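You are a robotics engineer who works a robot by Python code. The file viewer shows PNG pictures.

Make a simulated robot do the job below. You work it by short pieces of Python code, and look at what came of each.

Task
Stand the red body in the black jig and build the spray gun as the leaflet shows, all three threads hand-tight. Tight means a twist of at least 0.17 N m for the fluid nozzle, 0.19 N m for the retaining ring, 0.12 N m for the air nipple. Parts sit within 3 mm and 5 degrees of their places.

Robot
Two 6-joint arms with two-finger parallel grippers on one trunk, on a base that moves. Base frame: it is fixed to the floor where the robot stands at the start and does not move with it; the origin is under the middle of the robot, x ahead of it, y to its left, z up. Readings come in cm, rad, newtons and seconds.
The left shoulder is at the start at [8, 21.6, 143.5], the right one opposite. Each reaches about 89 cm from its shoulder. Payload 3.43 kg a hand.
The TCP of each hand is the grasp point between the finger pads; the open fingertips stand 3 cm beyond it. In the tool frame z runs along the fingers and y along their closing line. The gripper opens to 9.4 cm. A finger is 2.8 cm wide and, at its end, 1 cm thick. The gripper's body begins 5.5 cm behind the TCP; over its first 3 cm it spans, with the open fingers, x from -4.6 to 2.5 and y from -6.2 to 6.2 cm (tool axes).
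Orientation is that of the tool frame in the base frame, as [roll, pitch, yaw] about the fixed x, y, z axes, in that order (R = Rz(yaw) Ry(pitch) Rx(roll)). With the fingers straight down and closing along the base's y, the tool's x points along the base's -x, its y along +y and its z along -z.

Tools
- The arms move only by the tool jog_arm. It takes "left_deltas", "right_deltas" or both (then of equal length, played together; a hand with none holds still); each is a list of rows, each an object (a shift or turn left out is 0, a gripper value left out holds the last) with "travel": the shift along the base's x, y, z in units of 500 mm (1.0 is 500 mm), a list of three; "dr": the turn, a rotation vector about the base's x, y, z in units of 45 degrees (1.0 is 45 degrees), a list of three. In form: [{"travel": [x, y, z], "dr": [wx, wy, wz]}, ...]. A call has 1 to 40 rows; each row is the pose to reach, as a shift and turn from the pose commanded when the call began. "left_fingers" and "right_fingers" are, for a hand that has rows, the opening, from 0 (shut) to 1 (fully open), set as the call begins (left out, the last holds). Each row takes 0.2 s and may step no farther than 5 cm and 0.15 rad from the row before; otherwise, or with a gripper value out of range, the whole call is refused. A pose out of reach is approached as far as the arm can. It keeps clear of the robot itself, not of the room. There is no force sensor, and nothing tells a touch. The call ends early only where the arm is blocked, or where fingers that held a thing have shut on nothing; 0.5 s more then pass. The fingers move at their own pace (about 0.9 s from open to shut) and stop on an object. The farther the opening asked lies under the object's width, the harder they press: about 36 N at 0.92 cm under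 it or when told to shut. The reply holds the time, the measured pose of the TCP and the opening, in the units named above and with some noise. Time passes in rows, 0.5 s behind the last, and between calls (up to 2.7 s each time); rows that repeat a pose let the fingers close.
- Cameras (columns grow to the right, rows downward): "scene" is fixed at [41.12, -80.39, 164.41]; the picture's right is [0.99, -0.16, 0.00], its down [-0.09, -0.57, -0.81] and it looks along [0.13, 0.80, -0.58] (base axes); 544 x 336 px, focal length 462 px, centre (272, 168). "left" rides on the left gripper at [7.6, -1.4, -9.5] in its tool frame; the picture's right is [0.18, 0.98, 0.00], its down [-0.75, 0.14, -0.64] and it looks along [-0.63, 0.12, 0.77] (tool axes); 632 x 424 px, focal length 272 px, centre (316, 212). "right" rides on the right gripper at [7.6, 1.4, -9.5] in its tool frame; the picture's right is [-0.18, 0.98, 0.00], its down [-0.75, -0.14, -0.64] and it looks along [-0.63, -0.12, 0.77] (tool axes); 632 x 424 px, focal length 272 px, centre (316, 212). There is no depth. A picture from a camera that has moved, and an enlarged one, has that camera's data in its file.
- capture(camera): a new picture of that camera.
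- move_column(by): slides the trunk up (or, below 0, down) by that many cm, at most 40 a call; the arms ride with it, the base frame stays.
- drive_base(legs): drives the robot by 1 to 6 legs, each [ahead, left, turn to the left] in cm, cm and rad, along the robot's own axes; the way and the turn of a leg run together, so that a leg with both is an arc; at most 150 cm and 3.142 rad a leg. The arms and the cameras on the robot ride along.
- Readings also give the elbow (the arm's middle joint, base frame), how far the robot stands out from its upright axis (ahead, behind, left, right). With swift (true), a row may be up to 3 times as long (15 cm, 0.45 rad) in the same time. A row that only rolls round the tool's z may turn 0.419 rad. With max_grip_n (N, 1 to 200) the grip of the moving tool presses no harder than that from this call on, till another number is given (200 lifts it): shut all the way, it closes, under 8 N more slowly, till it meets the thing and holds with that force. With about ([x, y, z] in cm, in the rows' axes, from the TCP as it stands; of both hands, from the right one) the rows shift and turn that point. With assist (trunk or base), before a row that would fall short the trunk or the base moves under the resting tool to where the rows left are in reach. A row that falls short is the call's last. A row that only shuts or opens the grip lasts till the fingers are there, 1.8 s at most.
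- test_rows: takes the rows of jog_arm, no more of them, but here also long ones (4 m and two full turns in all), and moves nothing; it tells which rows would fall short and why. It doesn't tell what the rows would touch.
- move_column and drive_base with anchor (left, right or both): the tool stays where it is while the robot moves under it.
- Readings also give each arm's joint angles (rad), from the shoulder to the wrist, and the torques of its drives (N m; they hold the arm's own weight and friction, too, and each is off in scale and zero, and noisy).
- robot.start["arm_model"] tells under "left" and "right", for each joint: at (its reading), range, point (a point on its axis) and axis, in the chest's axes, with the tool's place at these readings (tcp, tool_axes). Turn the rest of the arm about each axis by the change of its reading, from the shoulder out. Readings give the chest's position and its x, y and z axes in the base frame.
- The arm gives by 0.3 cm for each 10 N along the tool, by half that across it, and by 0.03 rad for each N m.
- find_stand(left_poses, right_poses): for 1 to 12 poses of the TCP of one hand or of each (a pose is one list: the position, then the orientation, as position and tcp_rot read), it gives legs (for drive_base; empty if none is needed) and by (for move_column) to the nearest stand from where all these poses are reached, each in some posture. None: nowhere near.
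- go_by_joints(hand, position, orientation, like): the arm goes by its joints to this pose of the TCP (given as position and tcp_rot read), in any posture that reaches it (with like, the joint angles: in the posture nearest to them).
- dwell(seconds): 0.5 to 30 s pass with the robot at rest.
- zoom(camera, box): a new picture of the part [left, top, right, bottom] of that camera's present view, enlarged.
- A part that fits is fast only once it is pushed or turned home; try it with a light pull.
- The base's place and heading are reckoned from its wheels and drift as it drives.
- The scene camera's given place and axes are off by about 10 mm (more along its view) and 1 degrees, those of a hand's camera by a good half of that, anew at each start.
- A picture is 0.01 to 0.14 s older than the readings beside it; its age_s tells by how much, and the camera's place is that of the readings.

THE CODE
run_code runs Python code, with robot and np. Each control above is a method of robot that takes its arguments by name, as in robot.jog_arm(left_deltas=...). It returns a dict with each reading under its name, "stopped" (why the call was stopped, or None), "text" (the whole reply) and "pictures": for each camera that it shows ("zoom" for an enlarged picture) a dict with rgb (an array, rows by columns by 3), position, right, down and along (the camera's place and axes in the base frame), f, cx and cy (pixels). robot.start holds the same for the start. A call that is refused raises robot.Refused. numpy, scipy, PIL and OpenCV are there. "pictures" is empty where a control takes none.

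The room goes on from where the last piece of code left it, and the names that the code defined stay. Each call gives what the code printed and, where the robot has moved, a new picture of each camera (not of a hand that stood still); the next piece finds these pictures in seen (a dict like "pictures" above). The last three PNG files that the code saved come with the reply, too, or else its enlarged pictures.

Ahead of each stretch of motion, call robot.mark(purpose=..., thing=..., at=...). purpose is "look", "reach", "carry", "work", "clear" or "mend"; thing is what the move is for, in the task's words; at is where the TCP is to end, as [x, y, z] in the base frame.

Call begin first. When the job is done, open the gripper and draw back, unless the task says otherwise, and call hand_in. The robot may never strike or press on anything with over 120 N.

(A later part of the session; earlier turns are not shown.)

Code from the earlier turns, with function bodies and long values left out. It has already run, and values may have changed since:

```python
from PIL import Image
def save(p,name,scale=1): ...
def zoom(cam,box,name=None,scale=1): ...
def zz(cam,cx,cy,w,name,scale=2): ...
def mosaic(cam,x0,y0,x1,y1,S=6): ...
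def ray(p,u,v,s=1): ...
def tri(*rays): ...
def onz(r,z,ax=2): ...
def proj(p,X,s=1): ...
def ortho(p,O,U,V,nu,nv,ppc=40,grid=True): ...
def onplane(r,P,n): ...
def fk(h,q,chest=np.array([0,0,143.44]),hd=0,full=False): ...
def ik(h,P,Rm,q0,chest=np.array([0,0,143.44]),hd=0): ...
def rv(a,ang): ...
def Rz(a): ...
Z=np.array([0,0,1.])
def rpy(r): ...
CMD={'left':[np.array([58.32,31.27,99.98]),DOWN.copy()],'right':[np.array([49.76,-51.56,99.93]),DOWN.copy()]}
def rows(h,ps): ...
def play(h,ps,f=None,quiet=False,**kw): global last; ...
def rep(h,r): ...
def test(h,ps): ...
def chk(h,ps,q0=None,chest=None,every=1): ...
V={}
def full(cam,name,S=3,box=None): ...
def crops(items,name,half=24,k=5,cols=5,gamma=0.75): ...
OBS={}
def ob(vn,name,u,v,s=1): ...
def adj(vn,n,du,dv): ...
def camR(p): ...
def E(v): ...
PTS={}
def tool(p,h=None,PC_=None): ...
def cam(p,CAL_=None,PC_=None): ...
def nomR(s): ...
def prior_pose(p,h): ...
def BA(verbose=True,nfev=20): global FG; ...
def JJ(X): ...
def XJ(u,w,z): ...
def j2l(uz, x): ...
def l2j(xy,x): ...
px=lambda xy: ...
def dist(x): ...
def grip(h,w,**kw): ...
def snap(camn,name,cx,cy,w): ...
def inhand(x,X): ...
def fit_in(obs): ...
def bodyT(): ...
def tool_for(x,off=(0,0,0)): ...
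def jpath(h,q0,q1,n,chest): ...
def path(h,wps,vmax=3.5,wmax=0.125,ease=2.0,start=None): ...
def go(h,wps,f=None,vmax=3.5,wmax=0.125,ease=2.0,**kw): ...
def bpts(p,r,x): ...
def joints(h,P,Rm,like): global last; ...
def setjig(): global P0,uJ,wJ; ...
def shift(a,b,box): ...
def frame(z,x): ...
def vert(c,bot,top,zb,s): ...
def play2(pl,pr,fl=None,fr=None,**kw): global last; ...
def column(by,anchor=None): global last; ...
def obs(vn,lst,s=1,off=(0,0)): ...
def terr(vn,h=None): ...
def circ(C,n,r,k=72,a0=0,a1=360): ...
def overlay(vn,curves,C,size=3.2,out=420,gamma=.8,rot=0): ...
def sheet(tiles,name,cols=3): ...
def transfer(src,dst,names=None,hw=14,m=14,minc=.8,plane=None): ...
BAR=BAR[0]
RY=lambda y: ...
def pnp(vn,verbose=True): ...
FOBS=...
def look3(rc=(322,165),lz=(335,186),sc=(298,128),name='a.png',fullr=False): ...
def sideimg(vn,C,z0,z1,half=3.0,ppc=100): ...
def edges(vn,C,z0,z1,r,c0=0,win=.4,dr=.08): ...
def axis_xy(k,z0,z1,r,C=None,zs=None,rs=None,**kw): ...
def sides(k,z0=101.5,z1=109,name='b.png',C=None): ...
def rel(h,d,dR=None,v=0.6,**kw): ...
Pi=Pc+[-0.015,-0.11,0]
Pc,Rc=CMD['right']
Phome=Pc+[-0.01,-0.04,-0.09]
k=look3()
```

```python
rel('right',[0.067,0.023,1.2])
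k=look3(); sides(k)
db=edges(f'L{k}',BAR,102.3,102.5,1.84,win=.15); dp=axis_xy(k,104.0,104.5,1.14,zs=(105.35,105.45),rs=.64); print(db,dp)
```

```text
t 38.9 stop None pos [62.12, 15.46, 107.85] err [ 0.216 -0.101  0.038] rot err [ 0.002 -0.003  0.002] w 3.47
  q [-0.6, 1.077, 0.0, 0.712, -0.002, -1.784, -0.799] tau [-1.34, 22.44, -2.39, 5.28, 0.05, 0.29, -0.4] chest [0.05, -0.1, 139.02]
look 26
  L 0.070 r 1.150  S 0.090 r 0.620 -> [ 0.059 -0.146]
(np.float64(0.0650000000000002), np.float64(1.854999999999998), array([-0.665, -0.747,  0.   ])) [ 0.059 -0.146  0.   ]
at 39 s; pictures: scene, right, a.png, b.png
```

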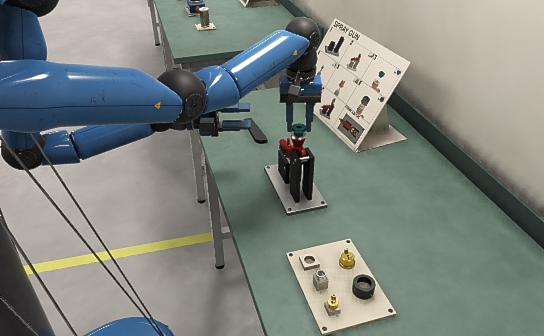

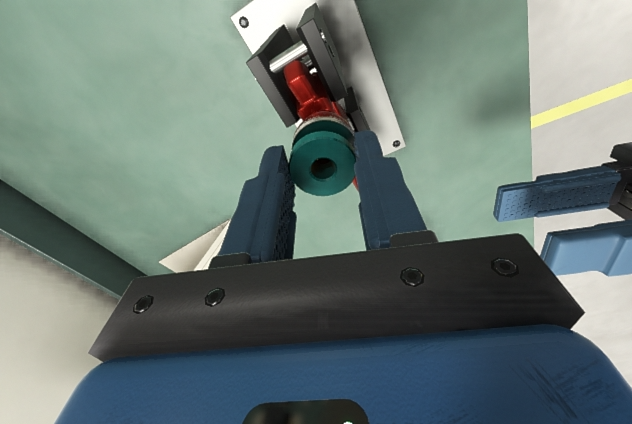

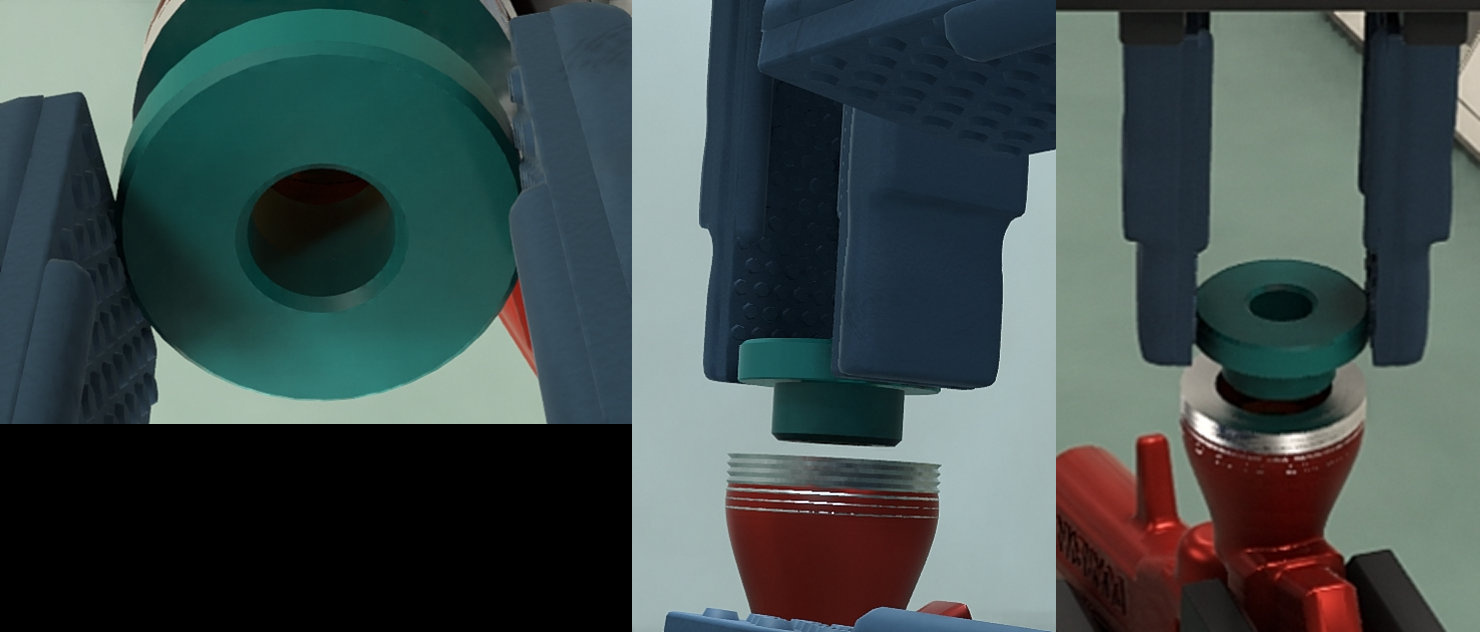

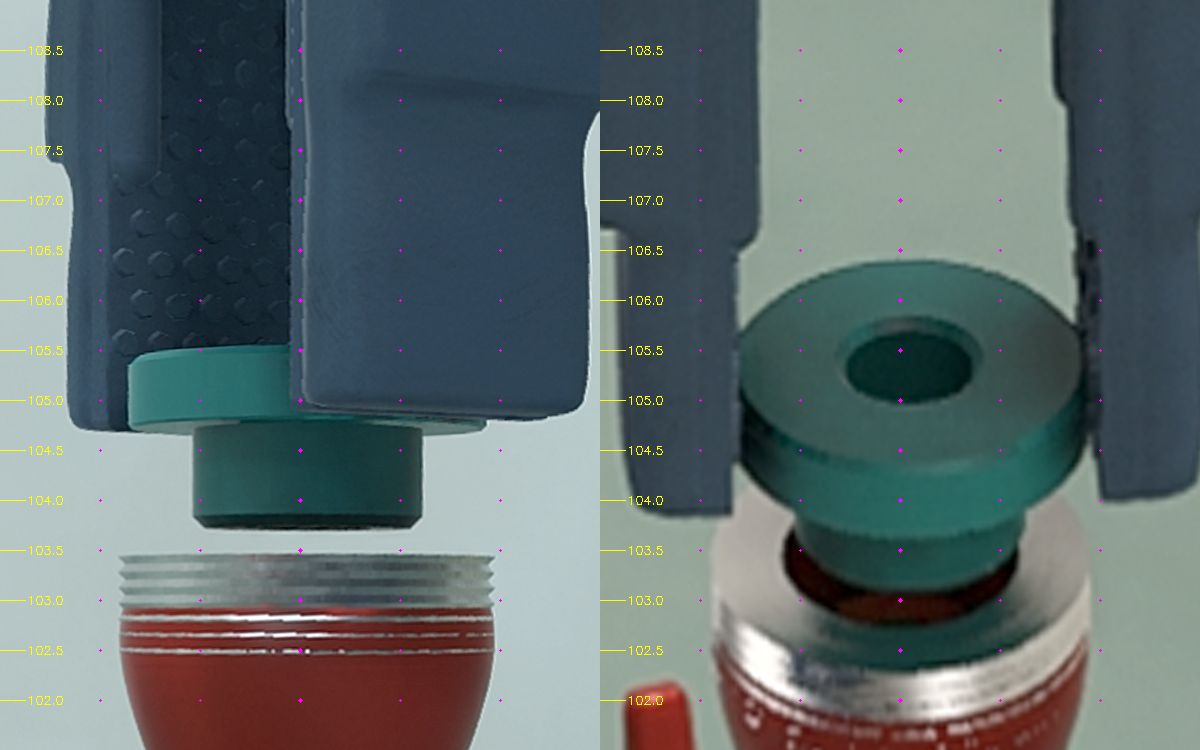

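```python
Pc,Rc=CMD['right']; Phome=Pc+[-0.06,0.06,-1.32]
r=play('right',[(Phome+z*Z,Rc) for z in (1.15,0.85,0.5,0.15,-0.3,-0.8,-1.2)])
k=look3(name='c.png'); print(edges(f'L{k}',BAR,102.3,102.5,1.84,win=.15),edges(f'S{k}',BAR,104.1,104.2,.64))
r=play('right',[(Phome+z*Z,Rc) for z in (-0.6,-0.1,0.17)])
k=look3(); sides(k)
```

```text
t 40.8 stop None pos [62.01, 15.62, 106.67] err [ 0.166 -0.001  1.378] rot err [ 0.004 -0.006 -0.001] w 3.47
  q [-0.602, 1.084, 0.0, 0.651, 0.0, -1.731, -0.794] tau [-2.12, 10.99, -2.27, -0.47, 0.45, 0.89, -0.23] chest [-0.23, -0.01, 138.9]
look 27
(np.float64(0.0700000000000002), np.float64(1.849999999999998), array([-0.659, -0.752,  0.   ])) (np.float64(-0.009999999999999676), np.float64(0.6800000000000002), array([ 0.975, -0.223,  0.   ]))
t 41.7 stop None pos [62.02, 15.58, 106.73] err [ 0.176 -0.041  0.068] rot err [-0.003 -0.    -0.003] w 3.47
  q [-0.604, 1.075, 0.0, 0.684, -0.002, -1.761, -0.789] tau [-2.05, 21.82, -2.36, 5.6, 0.37, 0.17, -0.41] chest [0.06, -0.02, 138.85]
look 28
at 42 s; pictures: scene, right, c.png, a.png, b.png
```

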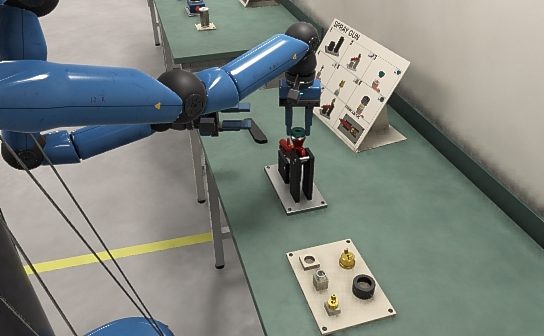

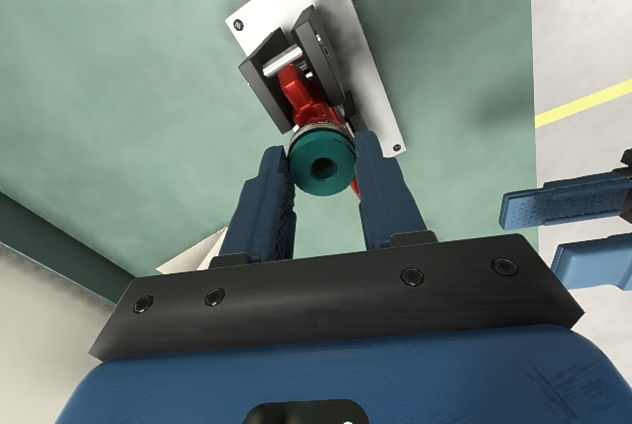

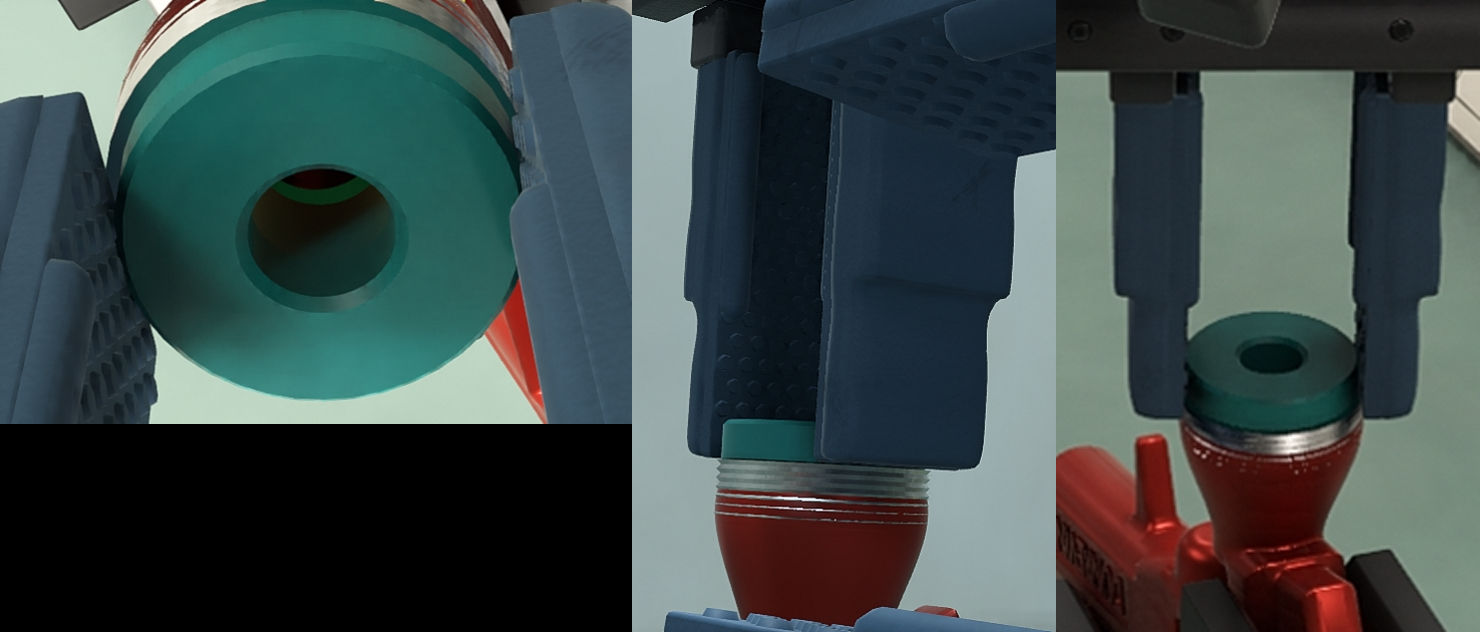

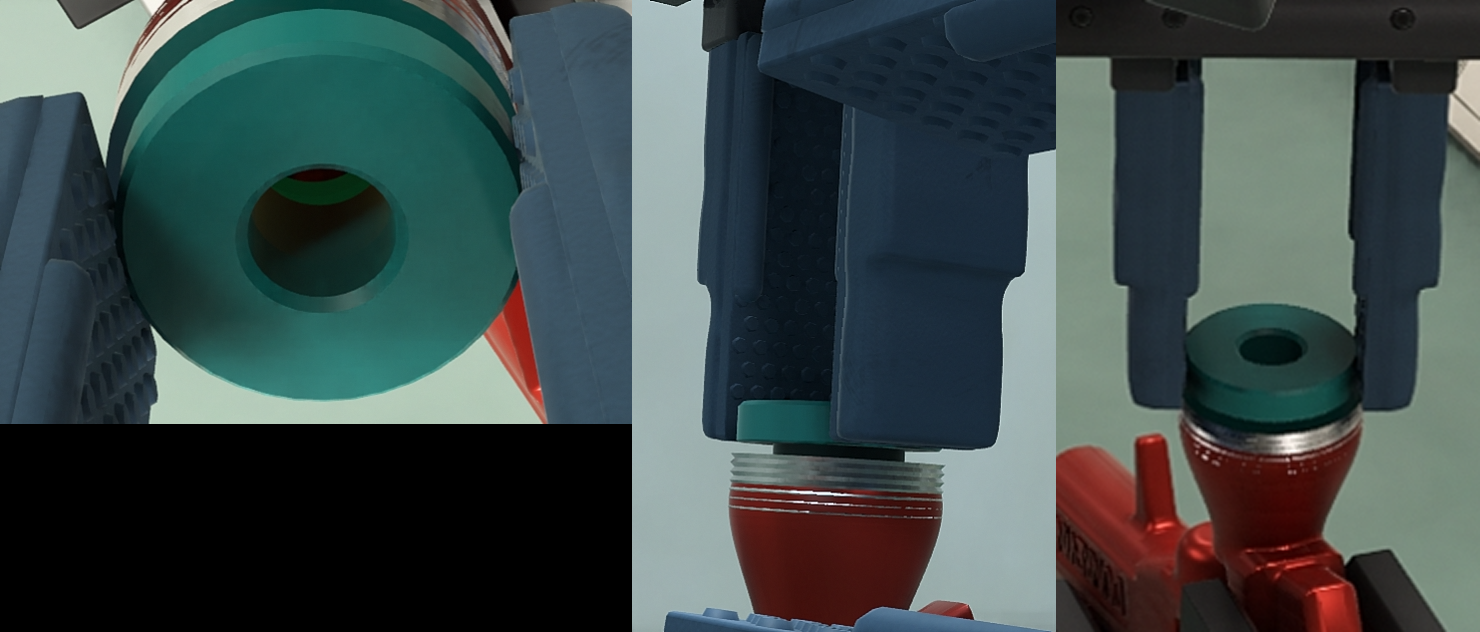

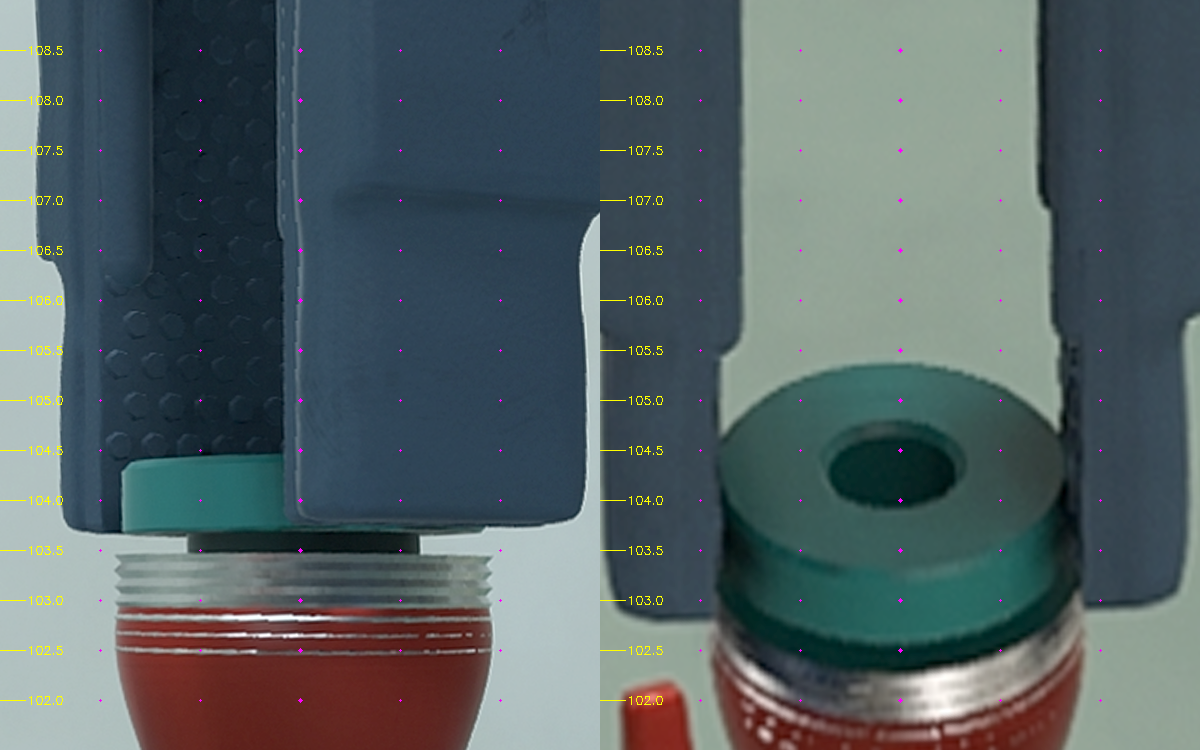

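```python
Pc,Rc=CMD['right']; Ph=Pc+[0.05,-0.04,-0.3]
r=play('right',[(Ph,Rc)])
k=look3(name='c.png')
N=PTS['noz']; Pn=np.array([N[0],N[1],91.5])-[0.04,-0.02,0.06]
robot.mark(purpose='clear',thing='teal baffle',at=(Ph+2.5*Z).tolist())
r=grip('right',4.6)
robot.mark(purpose='reach',thing='fluid nozzle',at=Pn.tolist())
ps=path('right',[(Ph+2.5*Z,RY(80),1.8),([65,4,108.5],RY(90)),([64,-9,101],RY(105)),(Pn+4*Z,RY(120)),(Pn,RY(120),1.6)]); test('right',ps)
r=play('right',ps,f=3.8)
k=look3(fullr=True); snap('scene','Sn',320,275,90); save(V['Sn'],'b.png',2)
```

```text
t 42.2 stop None pos [61.99, 15.64, 106.51] err [0.096 0.059 0.148] rot err [-0.003 -0.    -0.003] w 3.47
  q [-0.604, 1.079, 0.0, 0.67, -0.002, -1.749, -0.789] tau [-1.43, 20.9, -2.22, 5.32, 0.3, 0.25, -0.41] chest [0.01, -0.02, 138.87]
look 29
t 42.9 stop None pos [61.88, 15.65, 106.31] err [-0.014  0.069 -0.052] rot err [-0.003 -0.    -0.003] w 4.57
  q [-0.606, 1.072, 0.0, 0.679, -0.002, -1.751, -0.789] tau [-1.15, 22.44, -2.31, 5.15, 0.09, 0.3, -0.41] chest [0.03, 0.02, 138.86]
every row is in reach
t 46.8 stop None pos [60.39, -17.0, 91.44] err [-0.115 -0.178 -0.   ] rot err [0.001 0.    0.   ] w 3.8
  q [-0.087, 0.51, 0.0, 1.267, 0.002, -1.777, -2.007] tau [-1.31, 16.29, -2.34, 5.77, 0.02, 0.24, -0.38] chest [0.03, -0.02, 138.86]
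look 30
at 47 s; pictures: scene, right, c.png, a.png, b.png
```

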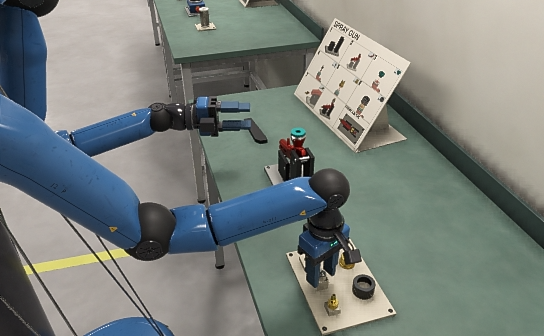

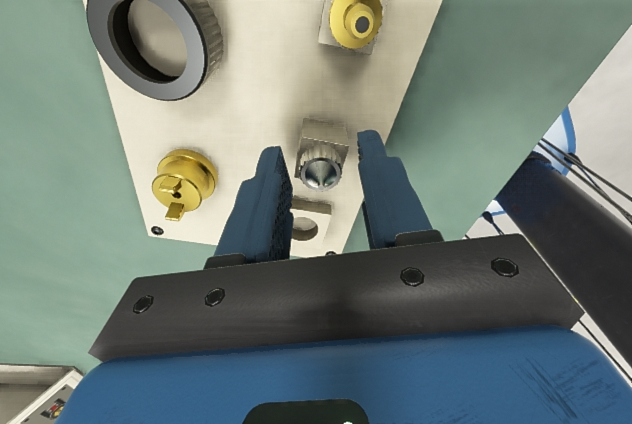

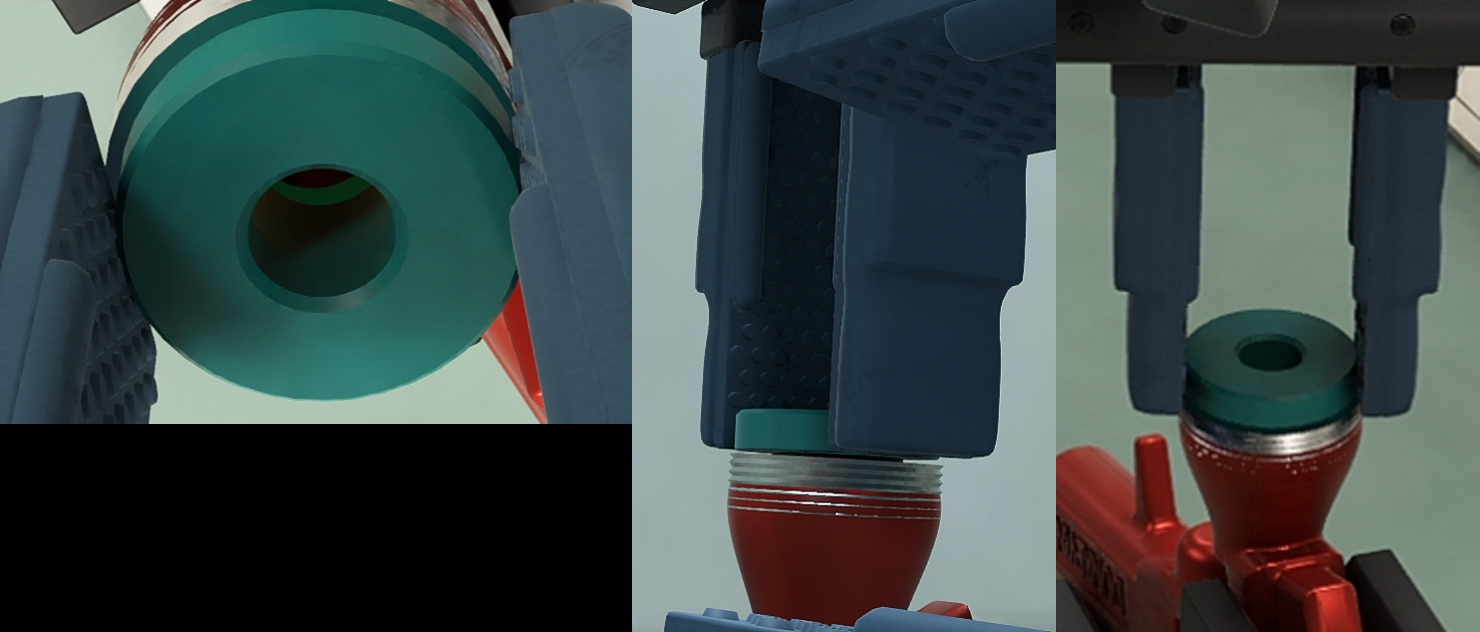

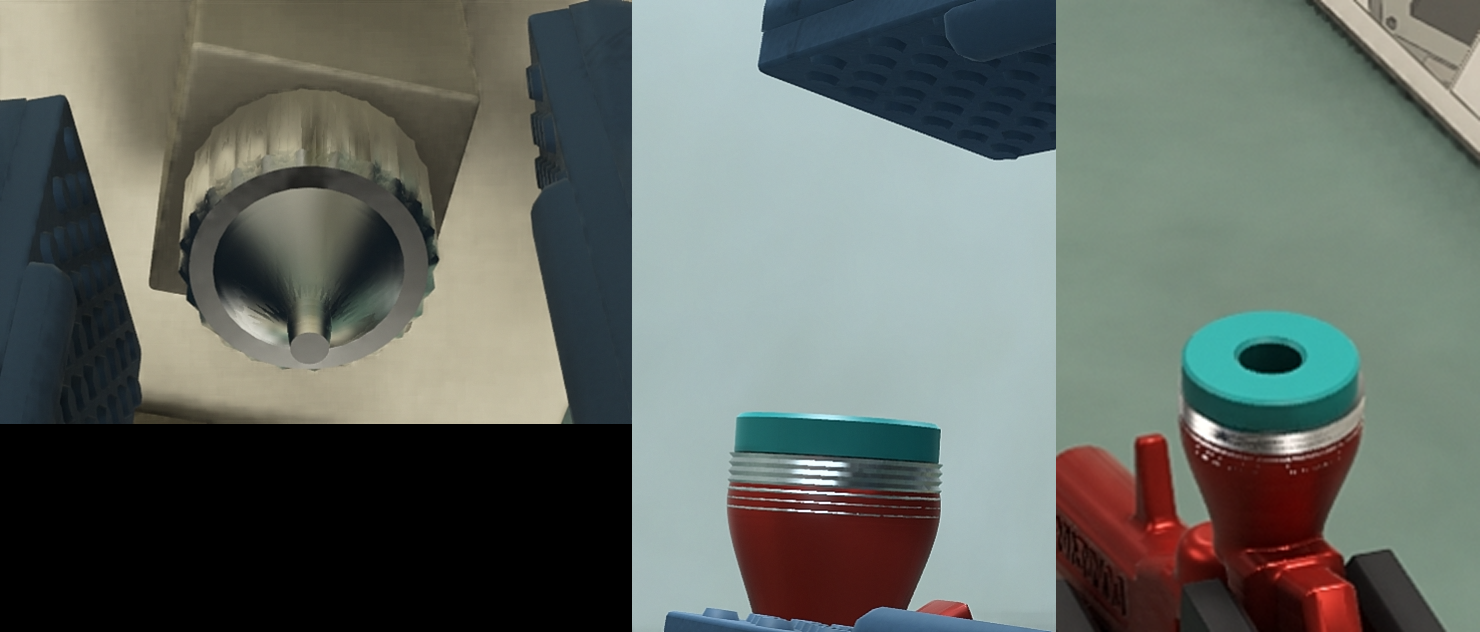

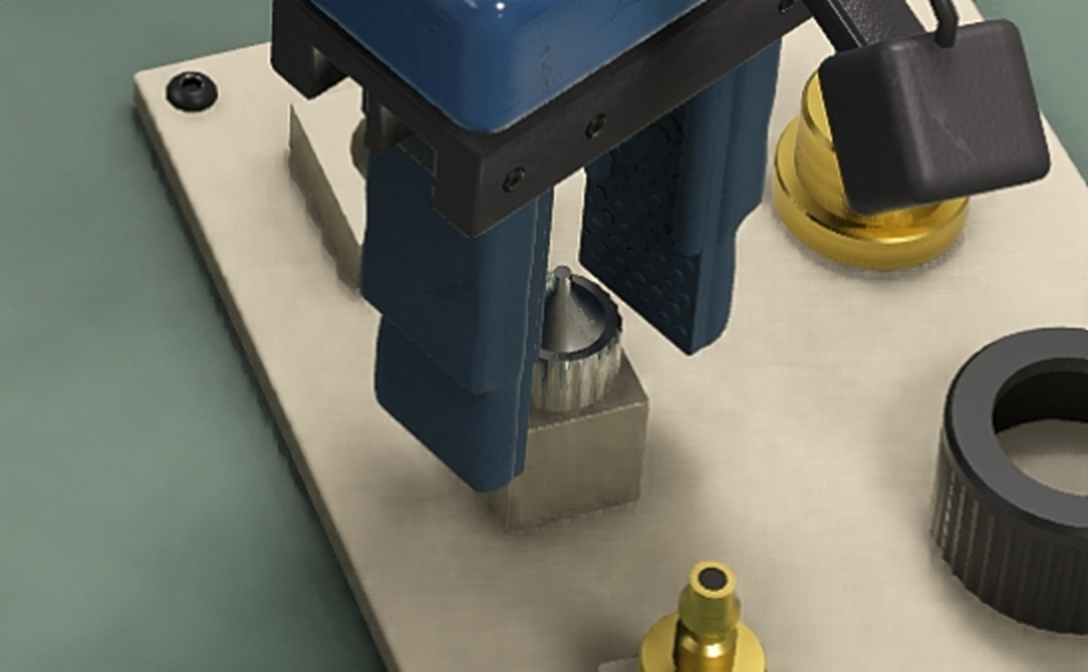

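```python
new=[]
obs('R30',[('noz',309.5,347.5),('pn',195,43)])
obs('R30f',[('cap',530,583),('nip',1087,72),('t++',470,694)])
obs('R21f',[('s+-',736,60),('s-+',1187,421)])
crops([(v,*OBS[v,n],n) for v,n in new],'a.png',half=30,cols=4)
FOBS+=[('Sn','right',1,-1,691/2,354.5/2),('Sn','right',-1,-1,580/2,261/2)]
Image.fromarray(V['R30f']['rgb'][:800,200:1500]).save('b.png');Image.fromarray(V['R21f']['rgb'][:600,600:1400]).save('c.png')
```

```text
at 47 s; pictures: a.png, b.png, c.png
```

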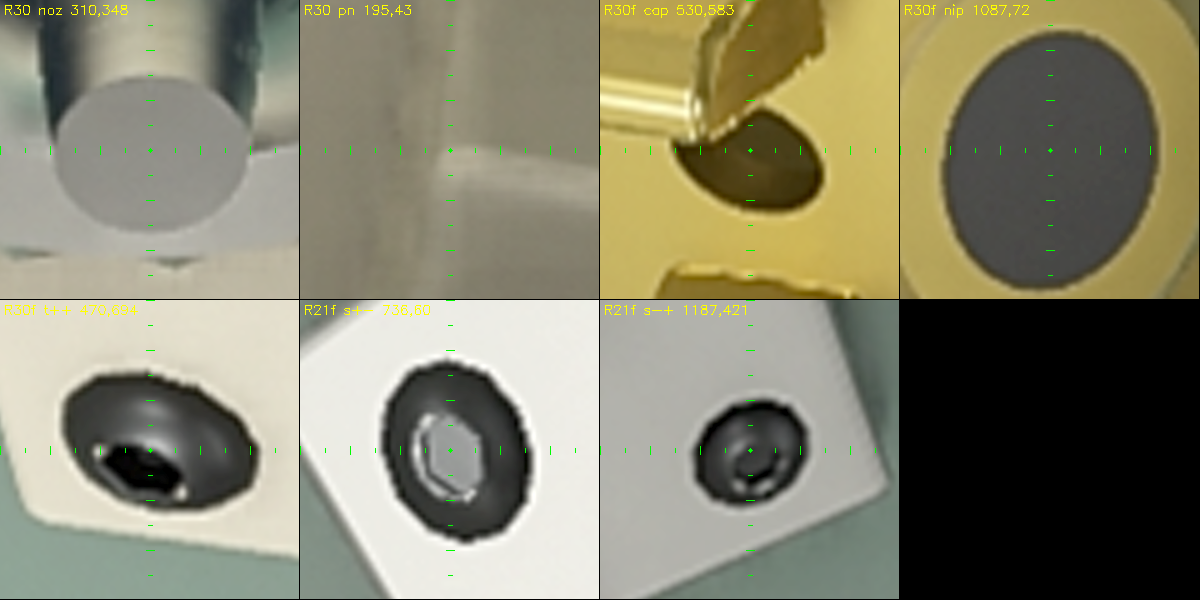

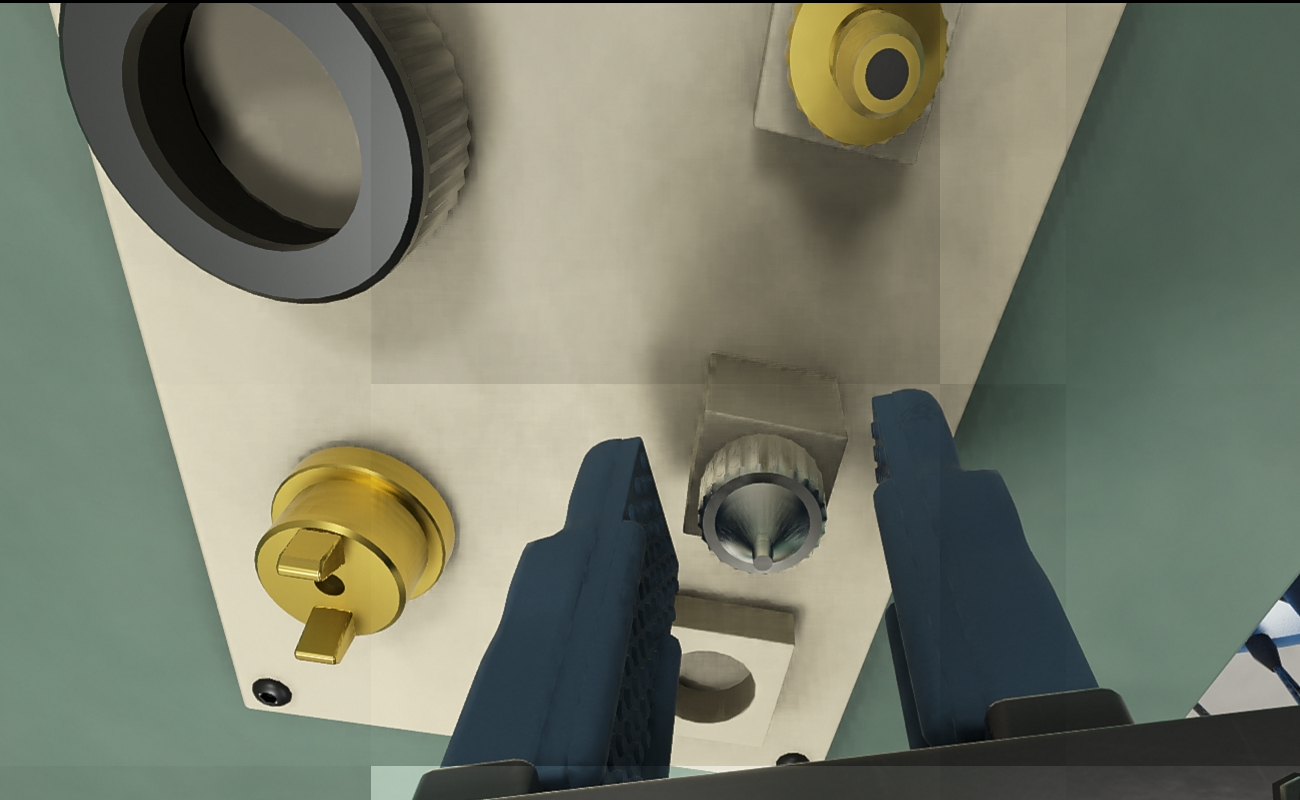

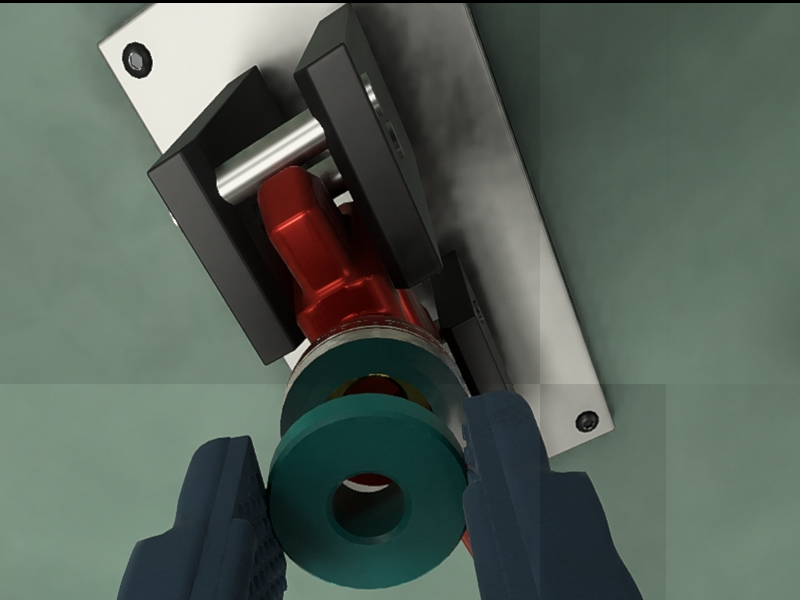

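```python
for a in [('R30','noz',.5,.8),('R30','pn',-1,3),('R30f','cap',0,1.3),('R30f','nip',0,2),('R30f','t++',-2,4),('R21f','s+-',-.7,1.2),('R21f','s-+',1.5,3.2)]: adj(*a)
ob('R21','baf21',322,237); ob('S21','baf21',166+(1286-1056)/2,10+269/2)
sd=BA(); setjig(); terr('R30'); terr('R21')
P,Rm=tool(V['R30']); print('noz in tool',Rm.T@(PTS['noz']-P),'ped',Rm.T@(PTS['pn']-P),'world',PTS['noz']-P)
for n in ['noz','cap','nip','pn']: print(n,PTS[n],sd[n])
P,Rm=tool(V['R21']); print('baffle held',Rm.T@(PTS['baf21']-P))
```

```text
J0 labB(1.9,-0.7) rms 0.63
L1  rms 0.67
L10f  rms 0.53
L11f s++(0.2,1.9) lb+(-1.6,-1.7) rms 0.94
L15f  rms 0.31
L16f  rms 0.31
L2 labA(-3.2,0.2) rms 1.26
L21f  rms 0.42
LB  rms 0.54
LJ  rms 0.42
R1  rms 0.22
R2  rms 0.34
R21  rms 0.03
R21f  rms 0.50
R3 pa(0.5,1.4) rms 0.54
R30  rms 0.46
R30f  rms 0.25
R4  rms 0.53
S15  rms 0.31
S17  rms 0.48
S21  rms 0.16
F L1 -1 1 [ 0.7 -1.6];F R1 -1 1 [-0.2 -1.7];F S17 1 -1 [ 1.7 -0.2];F Sn 1 -1 [-1.1  2.5];F Sn -1 -1 [-0.8  2.4];
cost 103.78585392779858 FG [1.36  0.08  2.936]
left [ 0.502 -0.626  0.131] [ 0.407 -0.152 -0.106] sd [0.019 0.018 0.022] [0.058 0.047 0.047]
right [-0.258 -0.329 -0.373] [-0.358 -0.229 -0.311] sd [0.025 0.024 0.032] [0.086 0.073 0.058]
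scene [-0.7    1.409 -1.043] [-0.439 -0.011  0.114] sd [0.135 0.067 0.181] [0.06  0.061 0.066]
jig [59.467 17.943 86.265] [-0.137  0.991  0.   ] [-0.61   2.282 86.479]
R30 BA [-0.027 -0.125  0.007] [ 0.014  0.078 -0.036] read [-0.115 -0.178 -0.   ]
R21 BA [ 0.158 -0.086  0.073] [ 0.033 -0.193  0.205] read [ 0.323 -0.113  0.058]
noz in tool [-0.085 -0.12   0.769] ped [ 1.527 -0.807  3.104] world [ 0.061  0.133 -0.769]
noz [ 60.539 -16.814  90.678] [0.02  0.024 0.037]
cap [ 67.923 -11.726  88.151] [0.031 0.033 0.048]
nip [ 61.447 -23.276  90.406] [0.023 0.03  0.048]
pn [ 61.936 -17.866  88.341] [0.02  0.025 0.04 ]
baffle held [-0.068  0.004  2.38 ]
at 47 s; pictures: none, as the robot has not moved
```

```python
Pn=CMD['right'][0]+[0.06,0.14,0.12]
r=play('right',[(Pn,RY(120))]*4,f=0,max_grip_n=20)
snap('right','Rn',322,165,105)
robot.mark(purpose='carry',thing='fluid nozzle',at=(BAR+4.3*Z).tolist())
TG=BAR+[-0.2,-0.08,0]
ps=path('right',[(Pn+4.5*Z,RY(120),1.8),([66.5,-8,103],RY(155)),([66,4,110.2],RY(185)),(TG+[0.5,-2.5,8.0],RY(200)),(TG+7.1*Z,RY(200),1.5)])
chk('right',ps,every=4); test('right',ps)
print([np.round(JJ(p),1).tolist() for p,_ in ps]); save(V['Rn'],'a.png')
```

```text
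t 47.8 stop None pos [60.51, -16.84, 91.52] err [-0.055 -0.158 -0.04 ] rot err [0.    0.002 0.   ] w 2.12
  q [-0.089, 0.513, 0.0, 1.265, 0.002, -1.778, -2.004] tau [-1.2, 16.4, -2.41, 5.03, 0.1, 0.46, -0.4] chest [0.02, -0.02, 138.86]
0 [ 60.565 -16.682  92.005] [-0.09  0.51  0.    1.28  0.   -1.79 -2.  ] 0.0 elb [ 28.9 -19.6 109.1] wr [ 60.6 -16.7 112.5]
4 [ 62.136 -14.385  97.896] [-0.13  0.6   0.    1.32  0.   -1.92 -2.12] 0.0 elb [ 31.3 -18.5 111.1] wr [ 62.1 -14.4 118.4]
8 [ 66.257  -7.135 103.462] [-0.24  0.81  0.    1.1   0.   -1.92 -2.49] 0.0 elb [ 36.  -14.6 116.7] wr [ 66.3  -7.1 124. ]
12 [ 65.763   3.751 109.736] [-0.41  0.98  0.    0.97  0.   -1.95 -2.79] 0.0 elb [ 37.5  -8.6 121.9] wr [ 65.8   3.8 130.2]
16 [ 62.101  14.339 111.055] [-0.59  1.08  0.    0.82  0.   -1.89 -2.9 ] 0.0 elb [ 36.  -3. 125.] wr [ 62.1  14.3 131.6]
18 [ 61.837  15.633 110.602] [-0.6   1.1   0.    0.76  0.   -1.86 -2.89] 0.0 elb [ 35.9  -2.3 125.7] wr [ 61.8  15.6 131.1]
every row is in reach
[[-34.4, -3.7, 92.0], [-34.4, -3.7, 93.2], [-34.4, -3.6, 94.9], [-33.7, -3.0, 96.5], [-32.4, -1.8, 97.9], [-30.9, -0.4, 99.3], [-29.3, 1.0, 100.6], [-27.8, 2.3, 102.0], [-25.8, 3.3, 103.5], [-23.2, 3.7, 105.1], [-20.5, 4.0, 106.7], [-17.8, 4.3, 108.4], [-14.9, 4.3, 109.7], [-11.9, 3.8, 110.6], [-8.6, 3.0, 111.0], [-5.9, 2.4, 111.2], [-3.9, 2.1, 111.1], [-3.0, 2.1, 110.7], [-2.6, 2.0, 110.6]]
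at 48 s; pictures: scene, right, a.png
```

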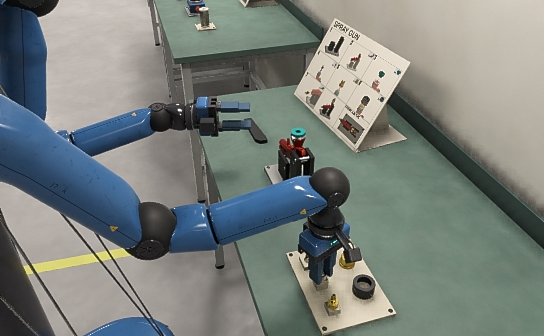

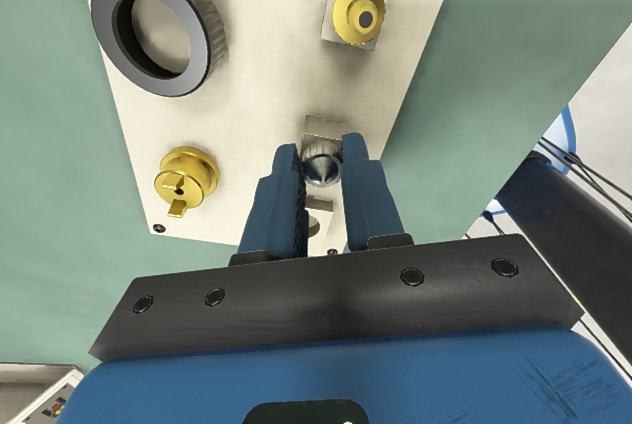

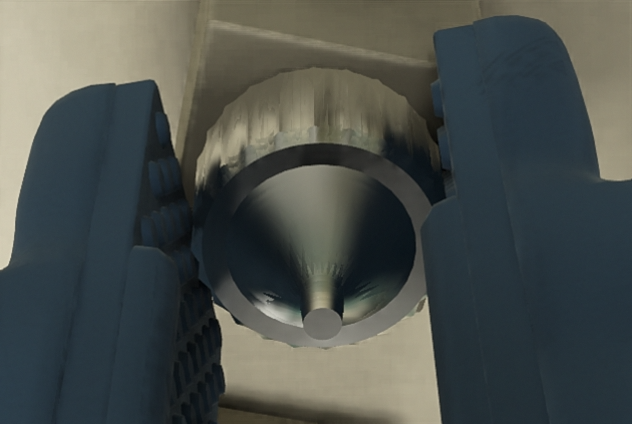

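```python
ps=path('right',[(Pn+4.5*Z,RY(120),1.8),([66.5,-8,103],RY(155)),([66,4,110.2],RY(185)),(TG+[0.5,-2.5,8.0],RY(200)),(TG+[0.05,0.13,7.1],RY(200),1.5)])
r=play('right',ps)
k=look3(fullr=True); sides(k)
db=axis_xy(k,103.6,104.1,1.78,zs=(103.7,104.0),win=.2); dp=axis_xy(k,106.2,107,.55,zs=(105.2,105.6)); print(dp-db)
```

```text
t 51.9 stop None pos [62.03, 15.75, 110.65] err [ 0.143 -0.013  0.048] rot err [ 0.001  0.    -0.   ] w 2.08
  q [-0.604, 1.107, 0.0, 0.742, 0.0, -1.848, -2.885] tau [-1.67, 22.13, -2.32, 5.72, 0.14, 0.26, -0.35] chest [0.04, 0.01, 138.86]
look 31
  L 0.025 r 1.805  S -0.080 r 1.790 -> [-0.075  0.033]
  L -0.110 r 0.550  S 0.090 r 0.540 -> [0.105 0.054]
[0.179 0.021 0.   ]
at 52 s; pictures: scene, right, a.png, b.png
```

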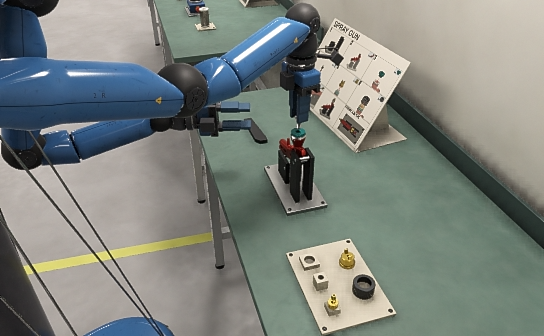

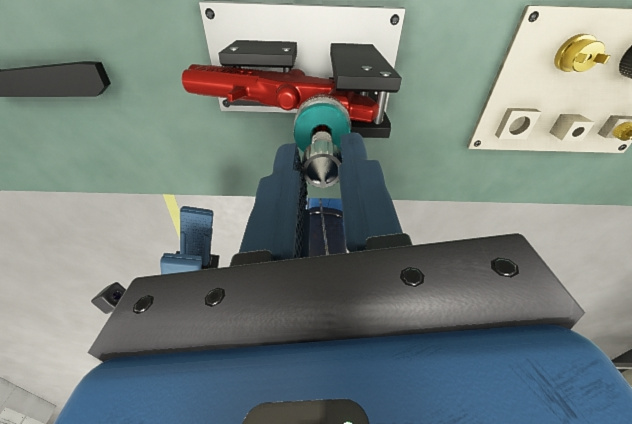

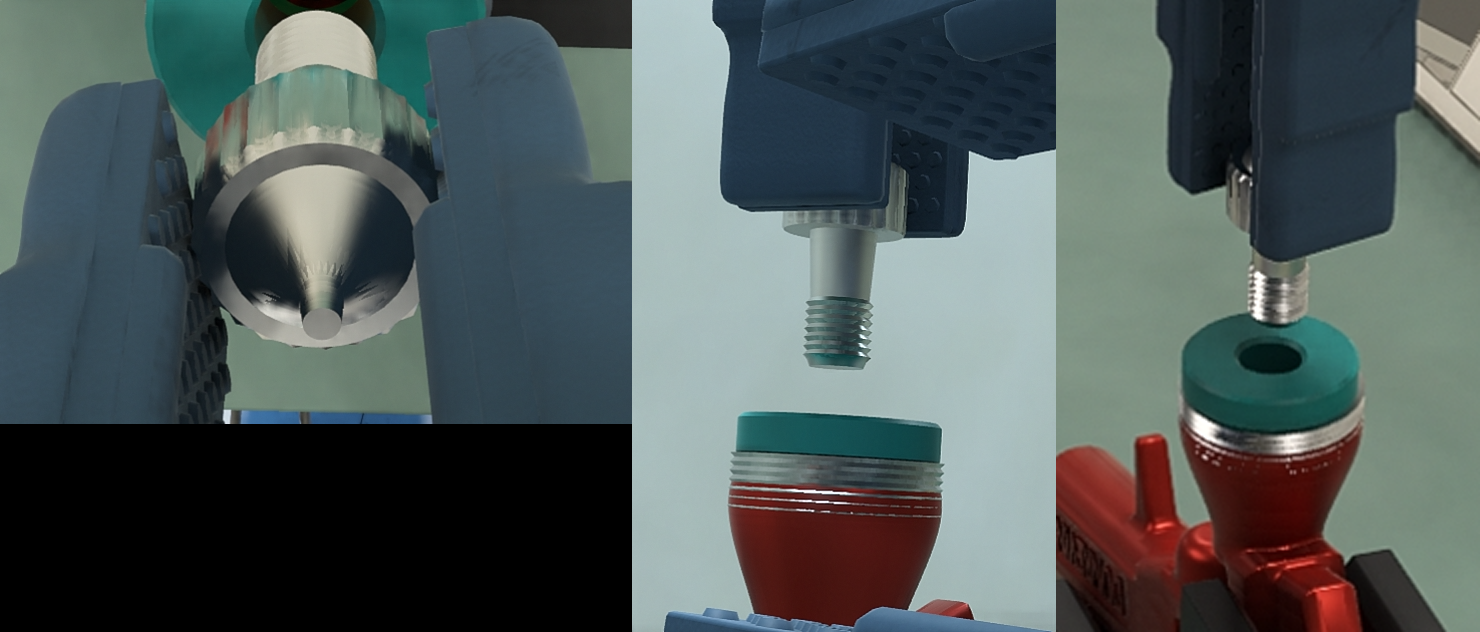

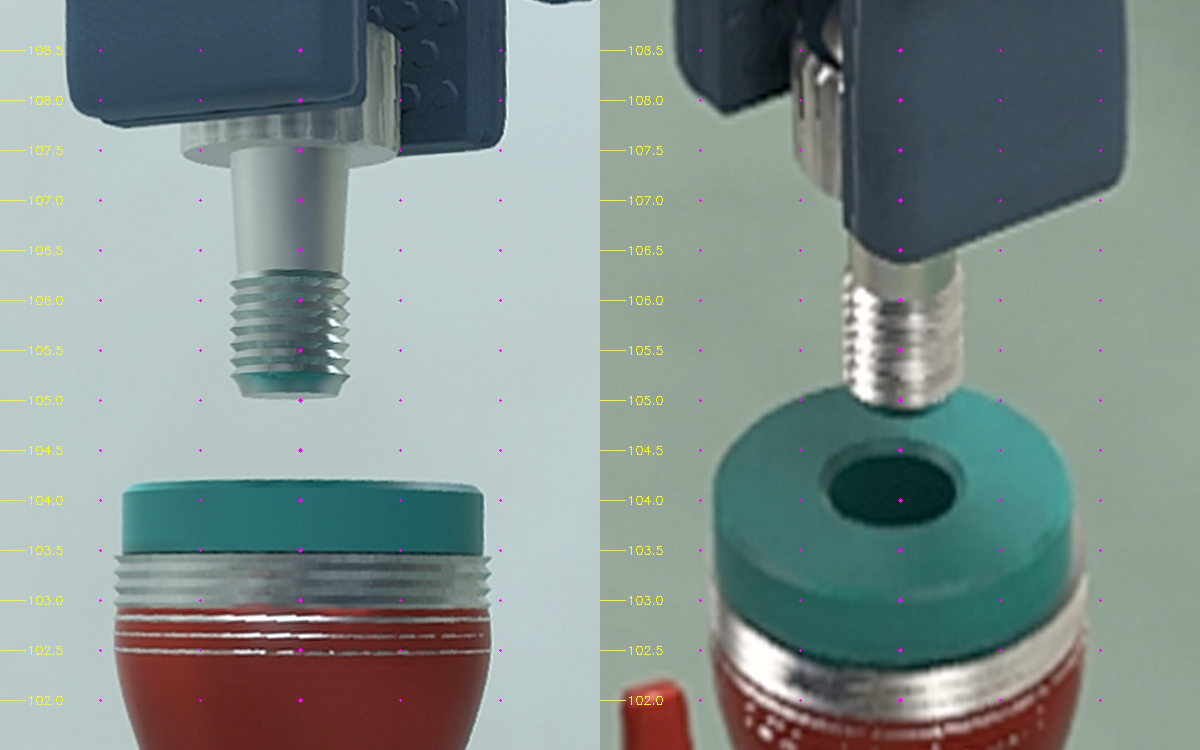

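```python
rel('right',[-0.11,-0.10,-0.75])
k=look3(); sides(k)
dp=axis_xy(k,105.6,106.4,.55,zs=(104.6,105.2),rs=.58,win=.25,dr=.04); print(edges(f'L{k}',BAR,103.6,104.1,1.79))
```

```text
t 52.8 stop None pos [62.03, 15.7, 109.98] err [0.253 0.037 0.128] rot err [ 0.001  0.    -0.001] w 2.08
  q [-0.604, 1.093, 0.0, 0.747, 0.0, -1.841, -2.885] tau [-1.27, 22.86, -2.3, 5.41, 0.07, 0.39, -0.38] chest [0.03, -0.01, 138.86]
look 32
  L 0.090 r 0.550  S -0.115 r 0.605 -> [-0.121 -0.013]
(np.float64(0.025000000000000355), np.float64(1.804999999999998), array([-0.666, -0.746,  0.   ]))
at 53 s; pictures: scene, right, a.png, b.png
```

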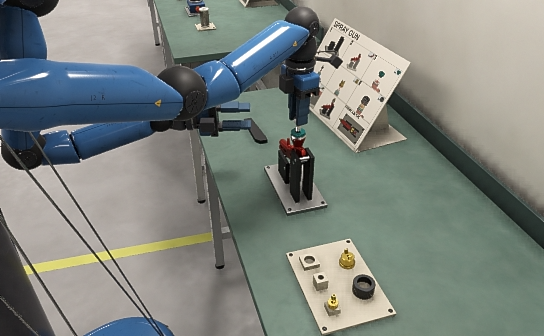

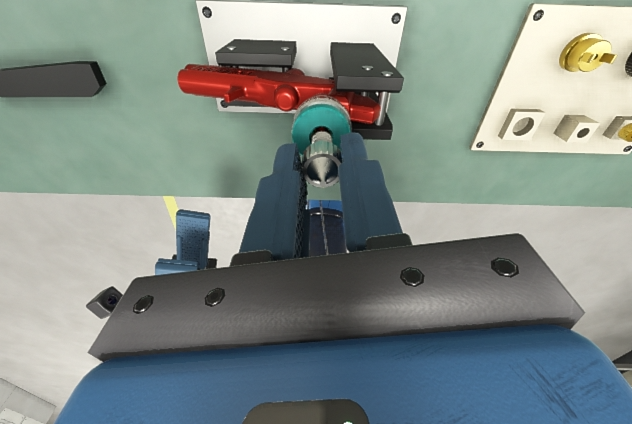

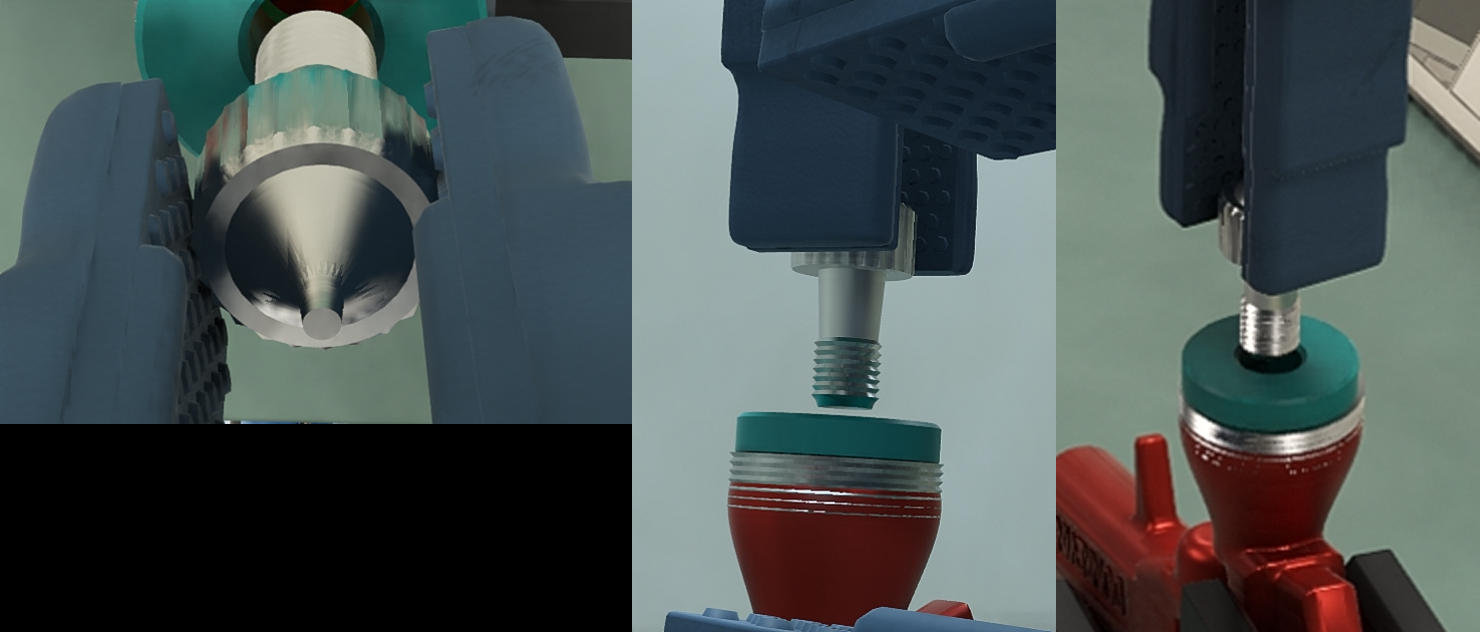

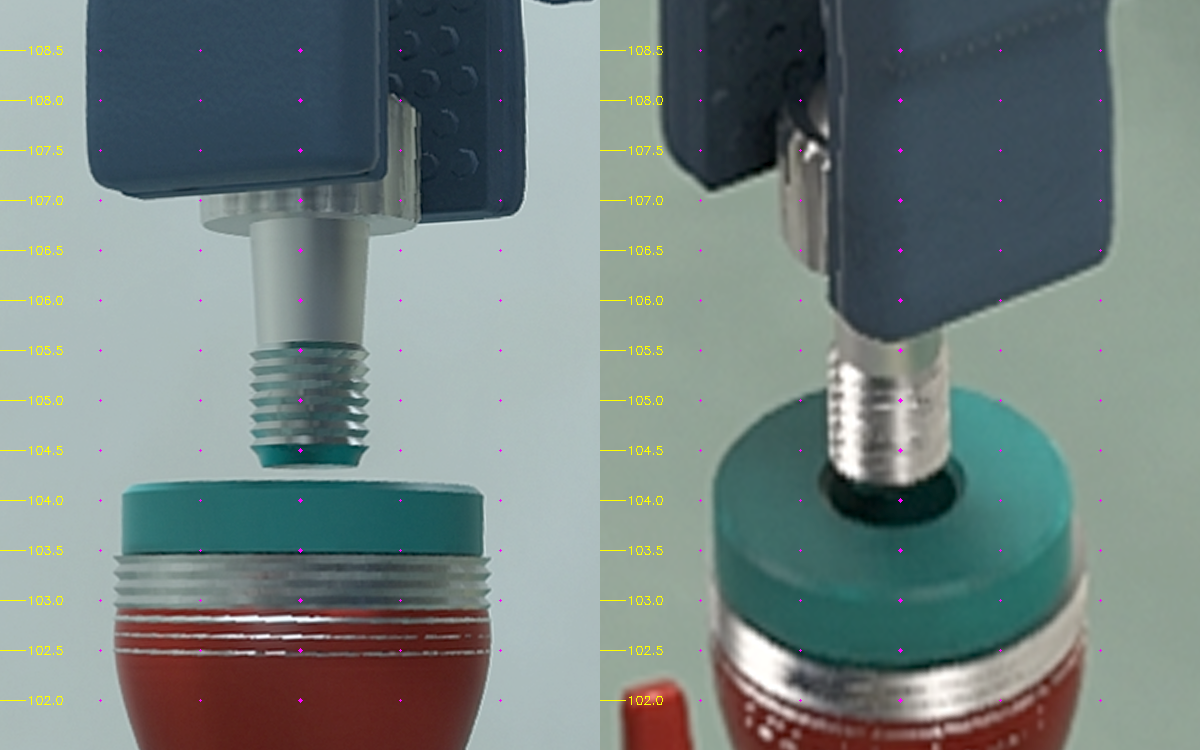

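```python
Pc,Rc=CMD['right']; Pi=Pc+[0.07,0.01,0]; ZN_home=Pi[2]-2.56
r=play('right',[(Pi-z*Z,Rc) for z in (0.08,0.4,0.9,1.4,1.8,2.05,2.25)])
k=look3(); sides(k)
```

```text
t 54.3 stop None pos [62.07, 15.72, 107.77] err [0.223 0.047 0.168] rot err [ 0.001  0.    -0.   ] w 2.08
  q [-0.602, 1.084, 0.0, 0.698, 0.0, -1.782, -2.887] tau [-0.93, 20.63, -2.33, 4.57, 0.1, 0.58, -0.46] chest [0.01, -0.0, 138.87]
look 33
at 54 s; pictures: scene, right, a.png, b.png
```

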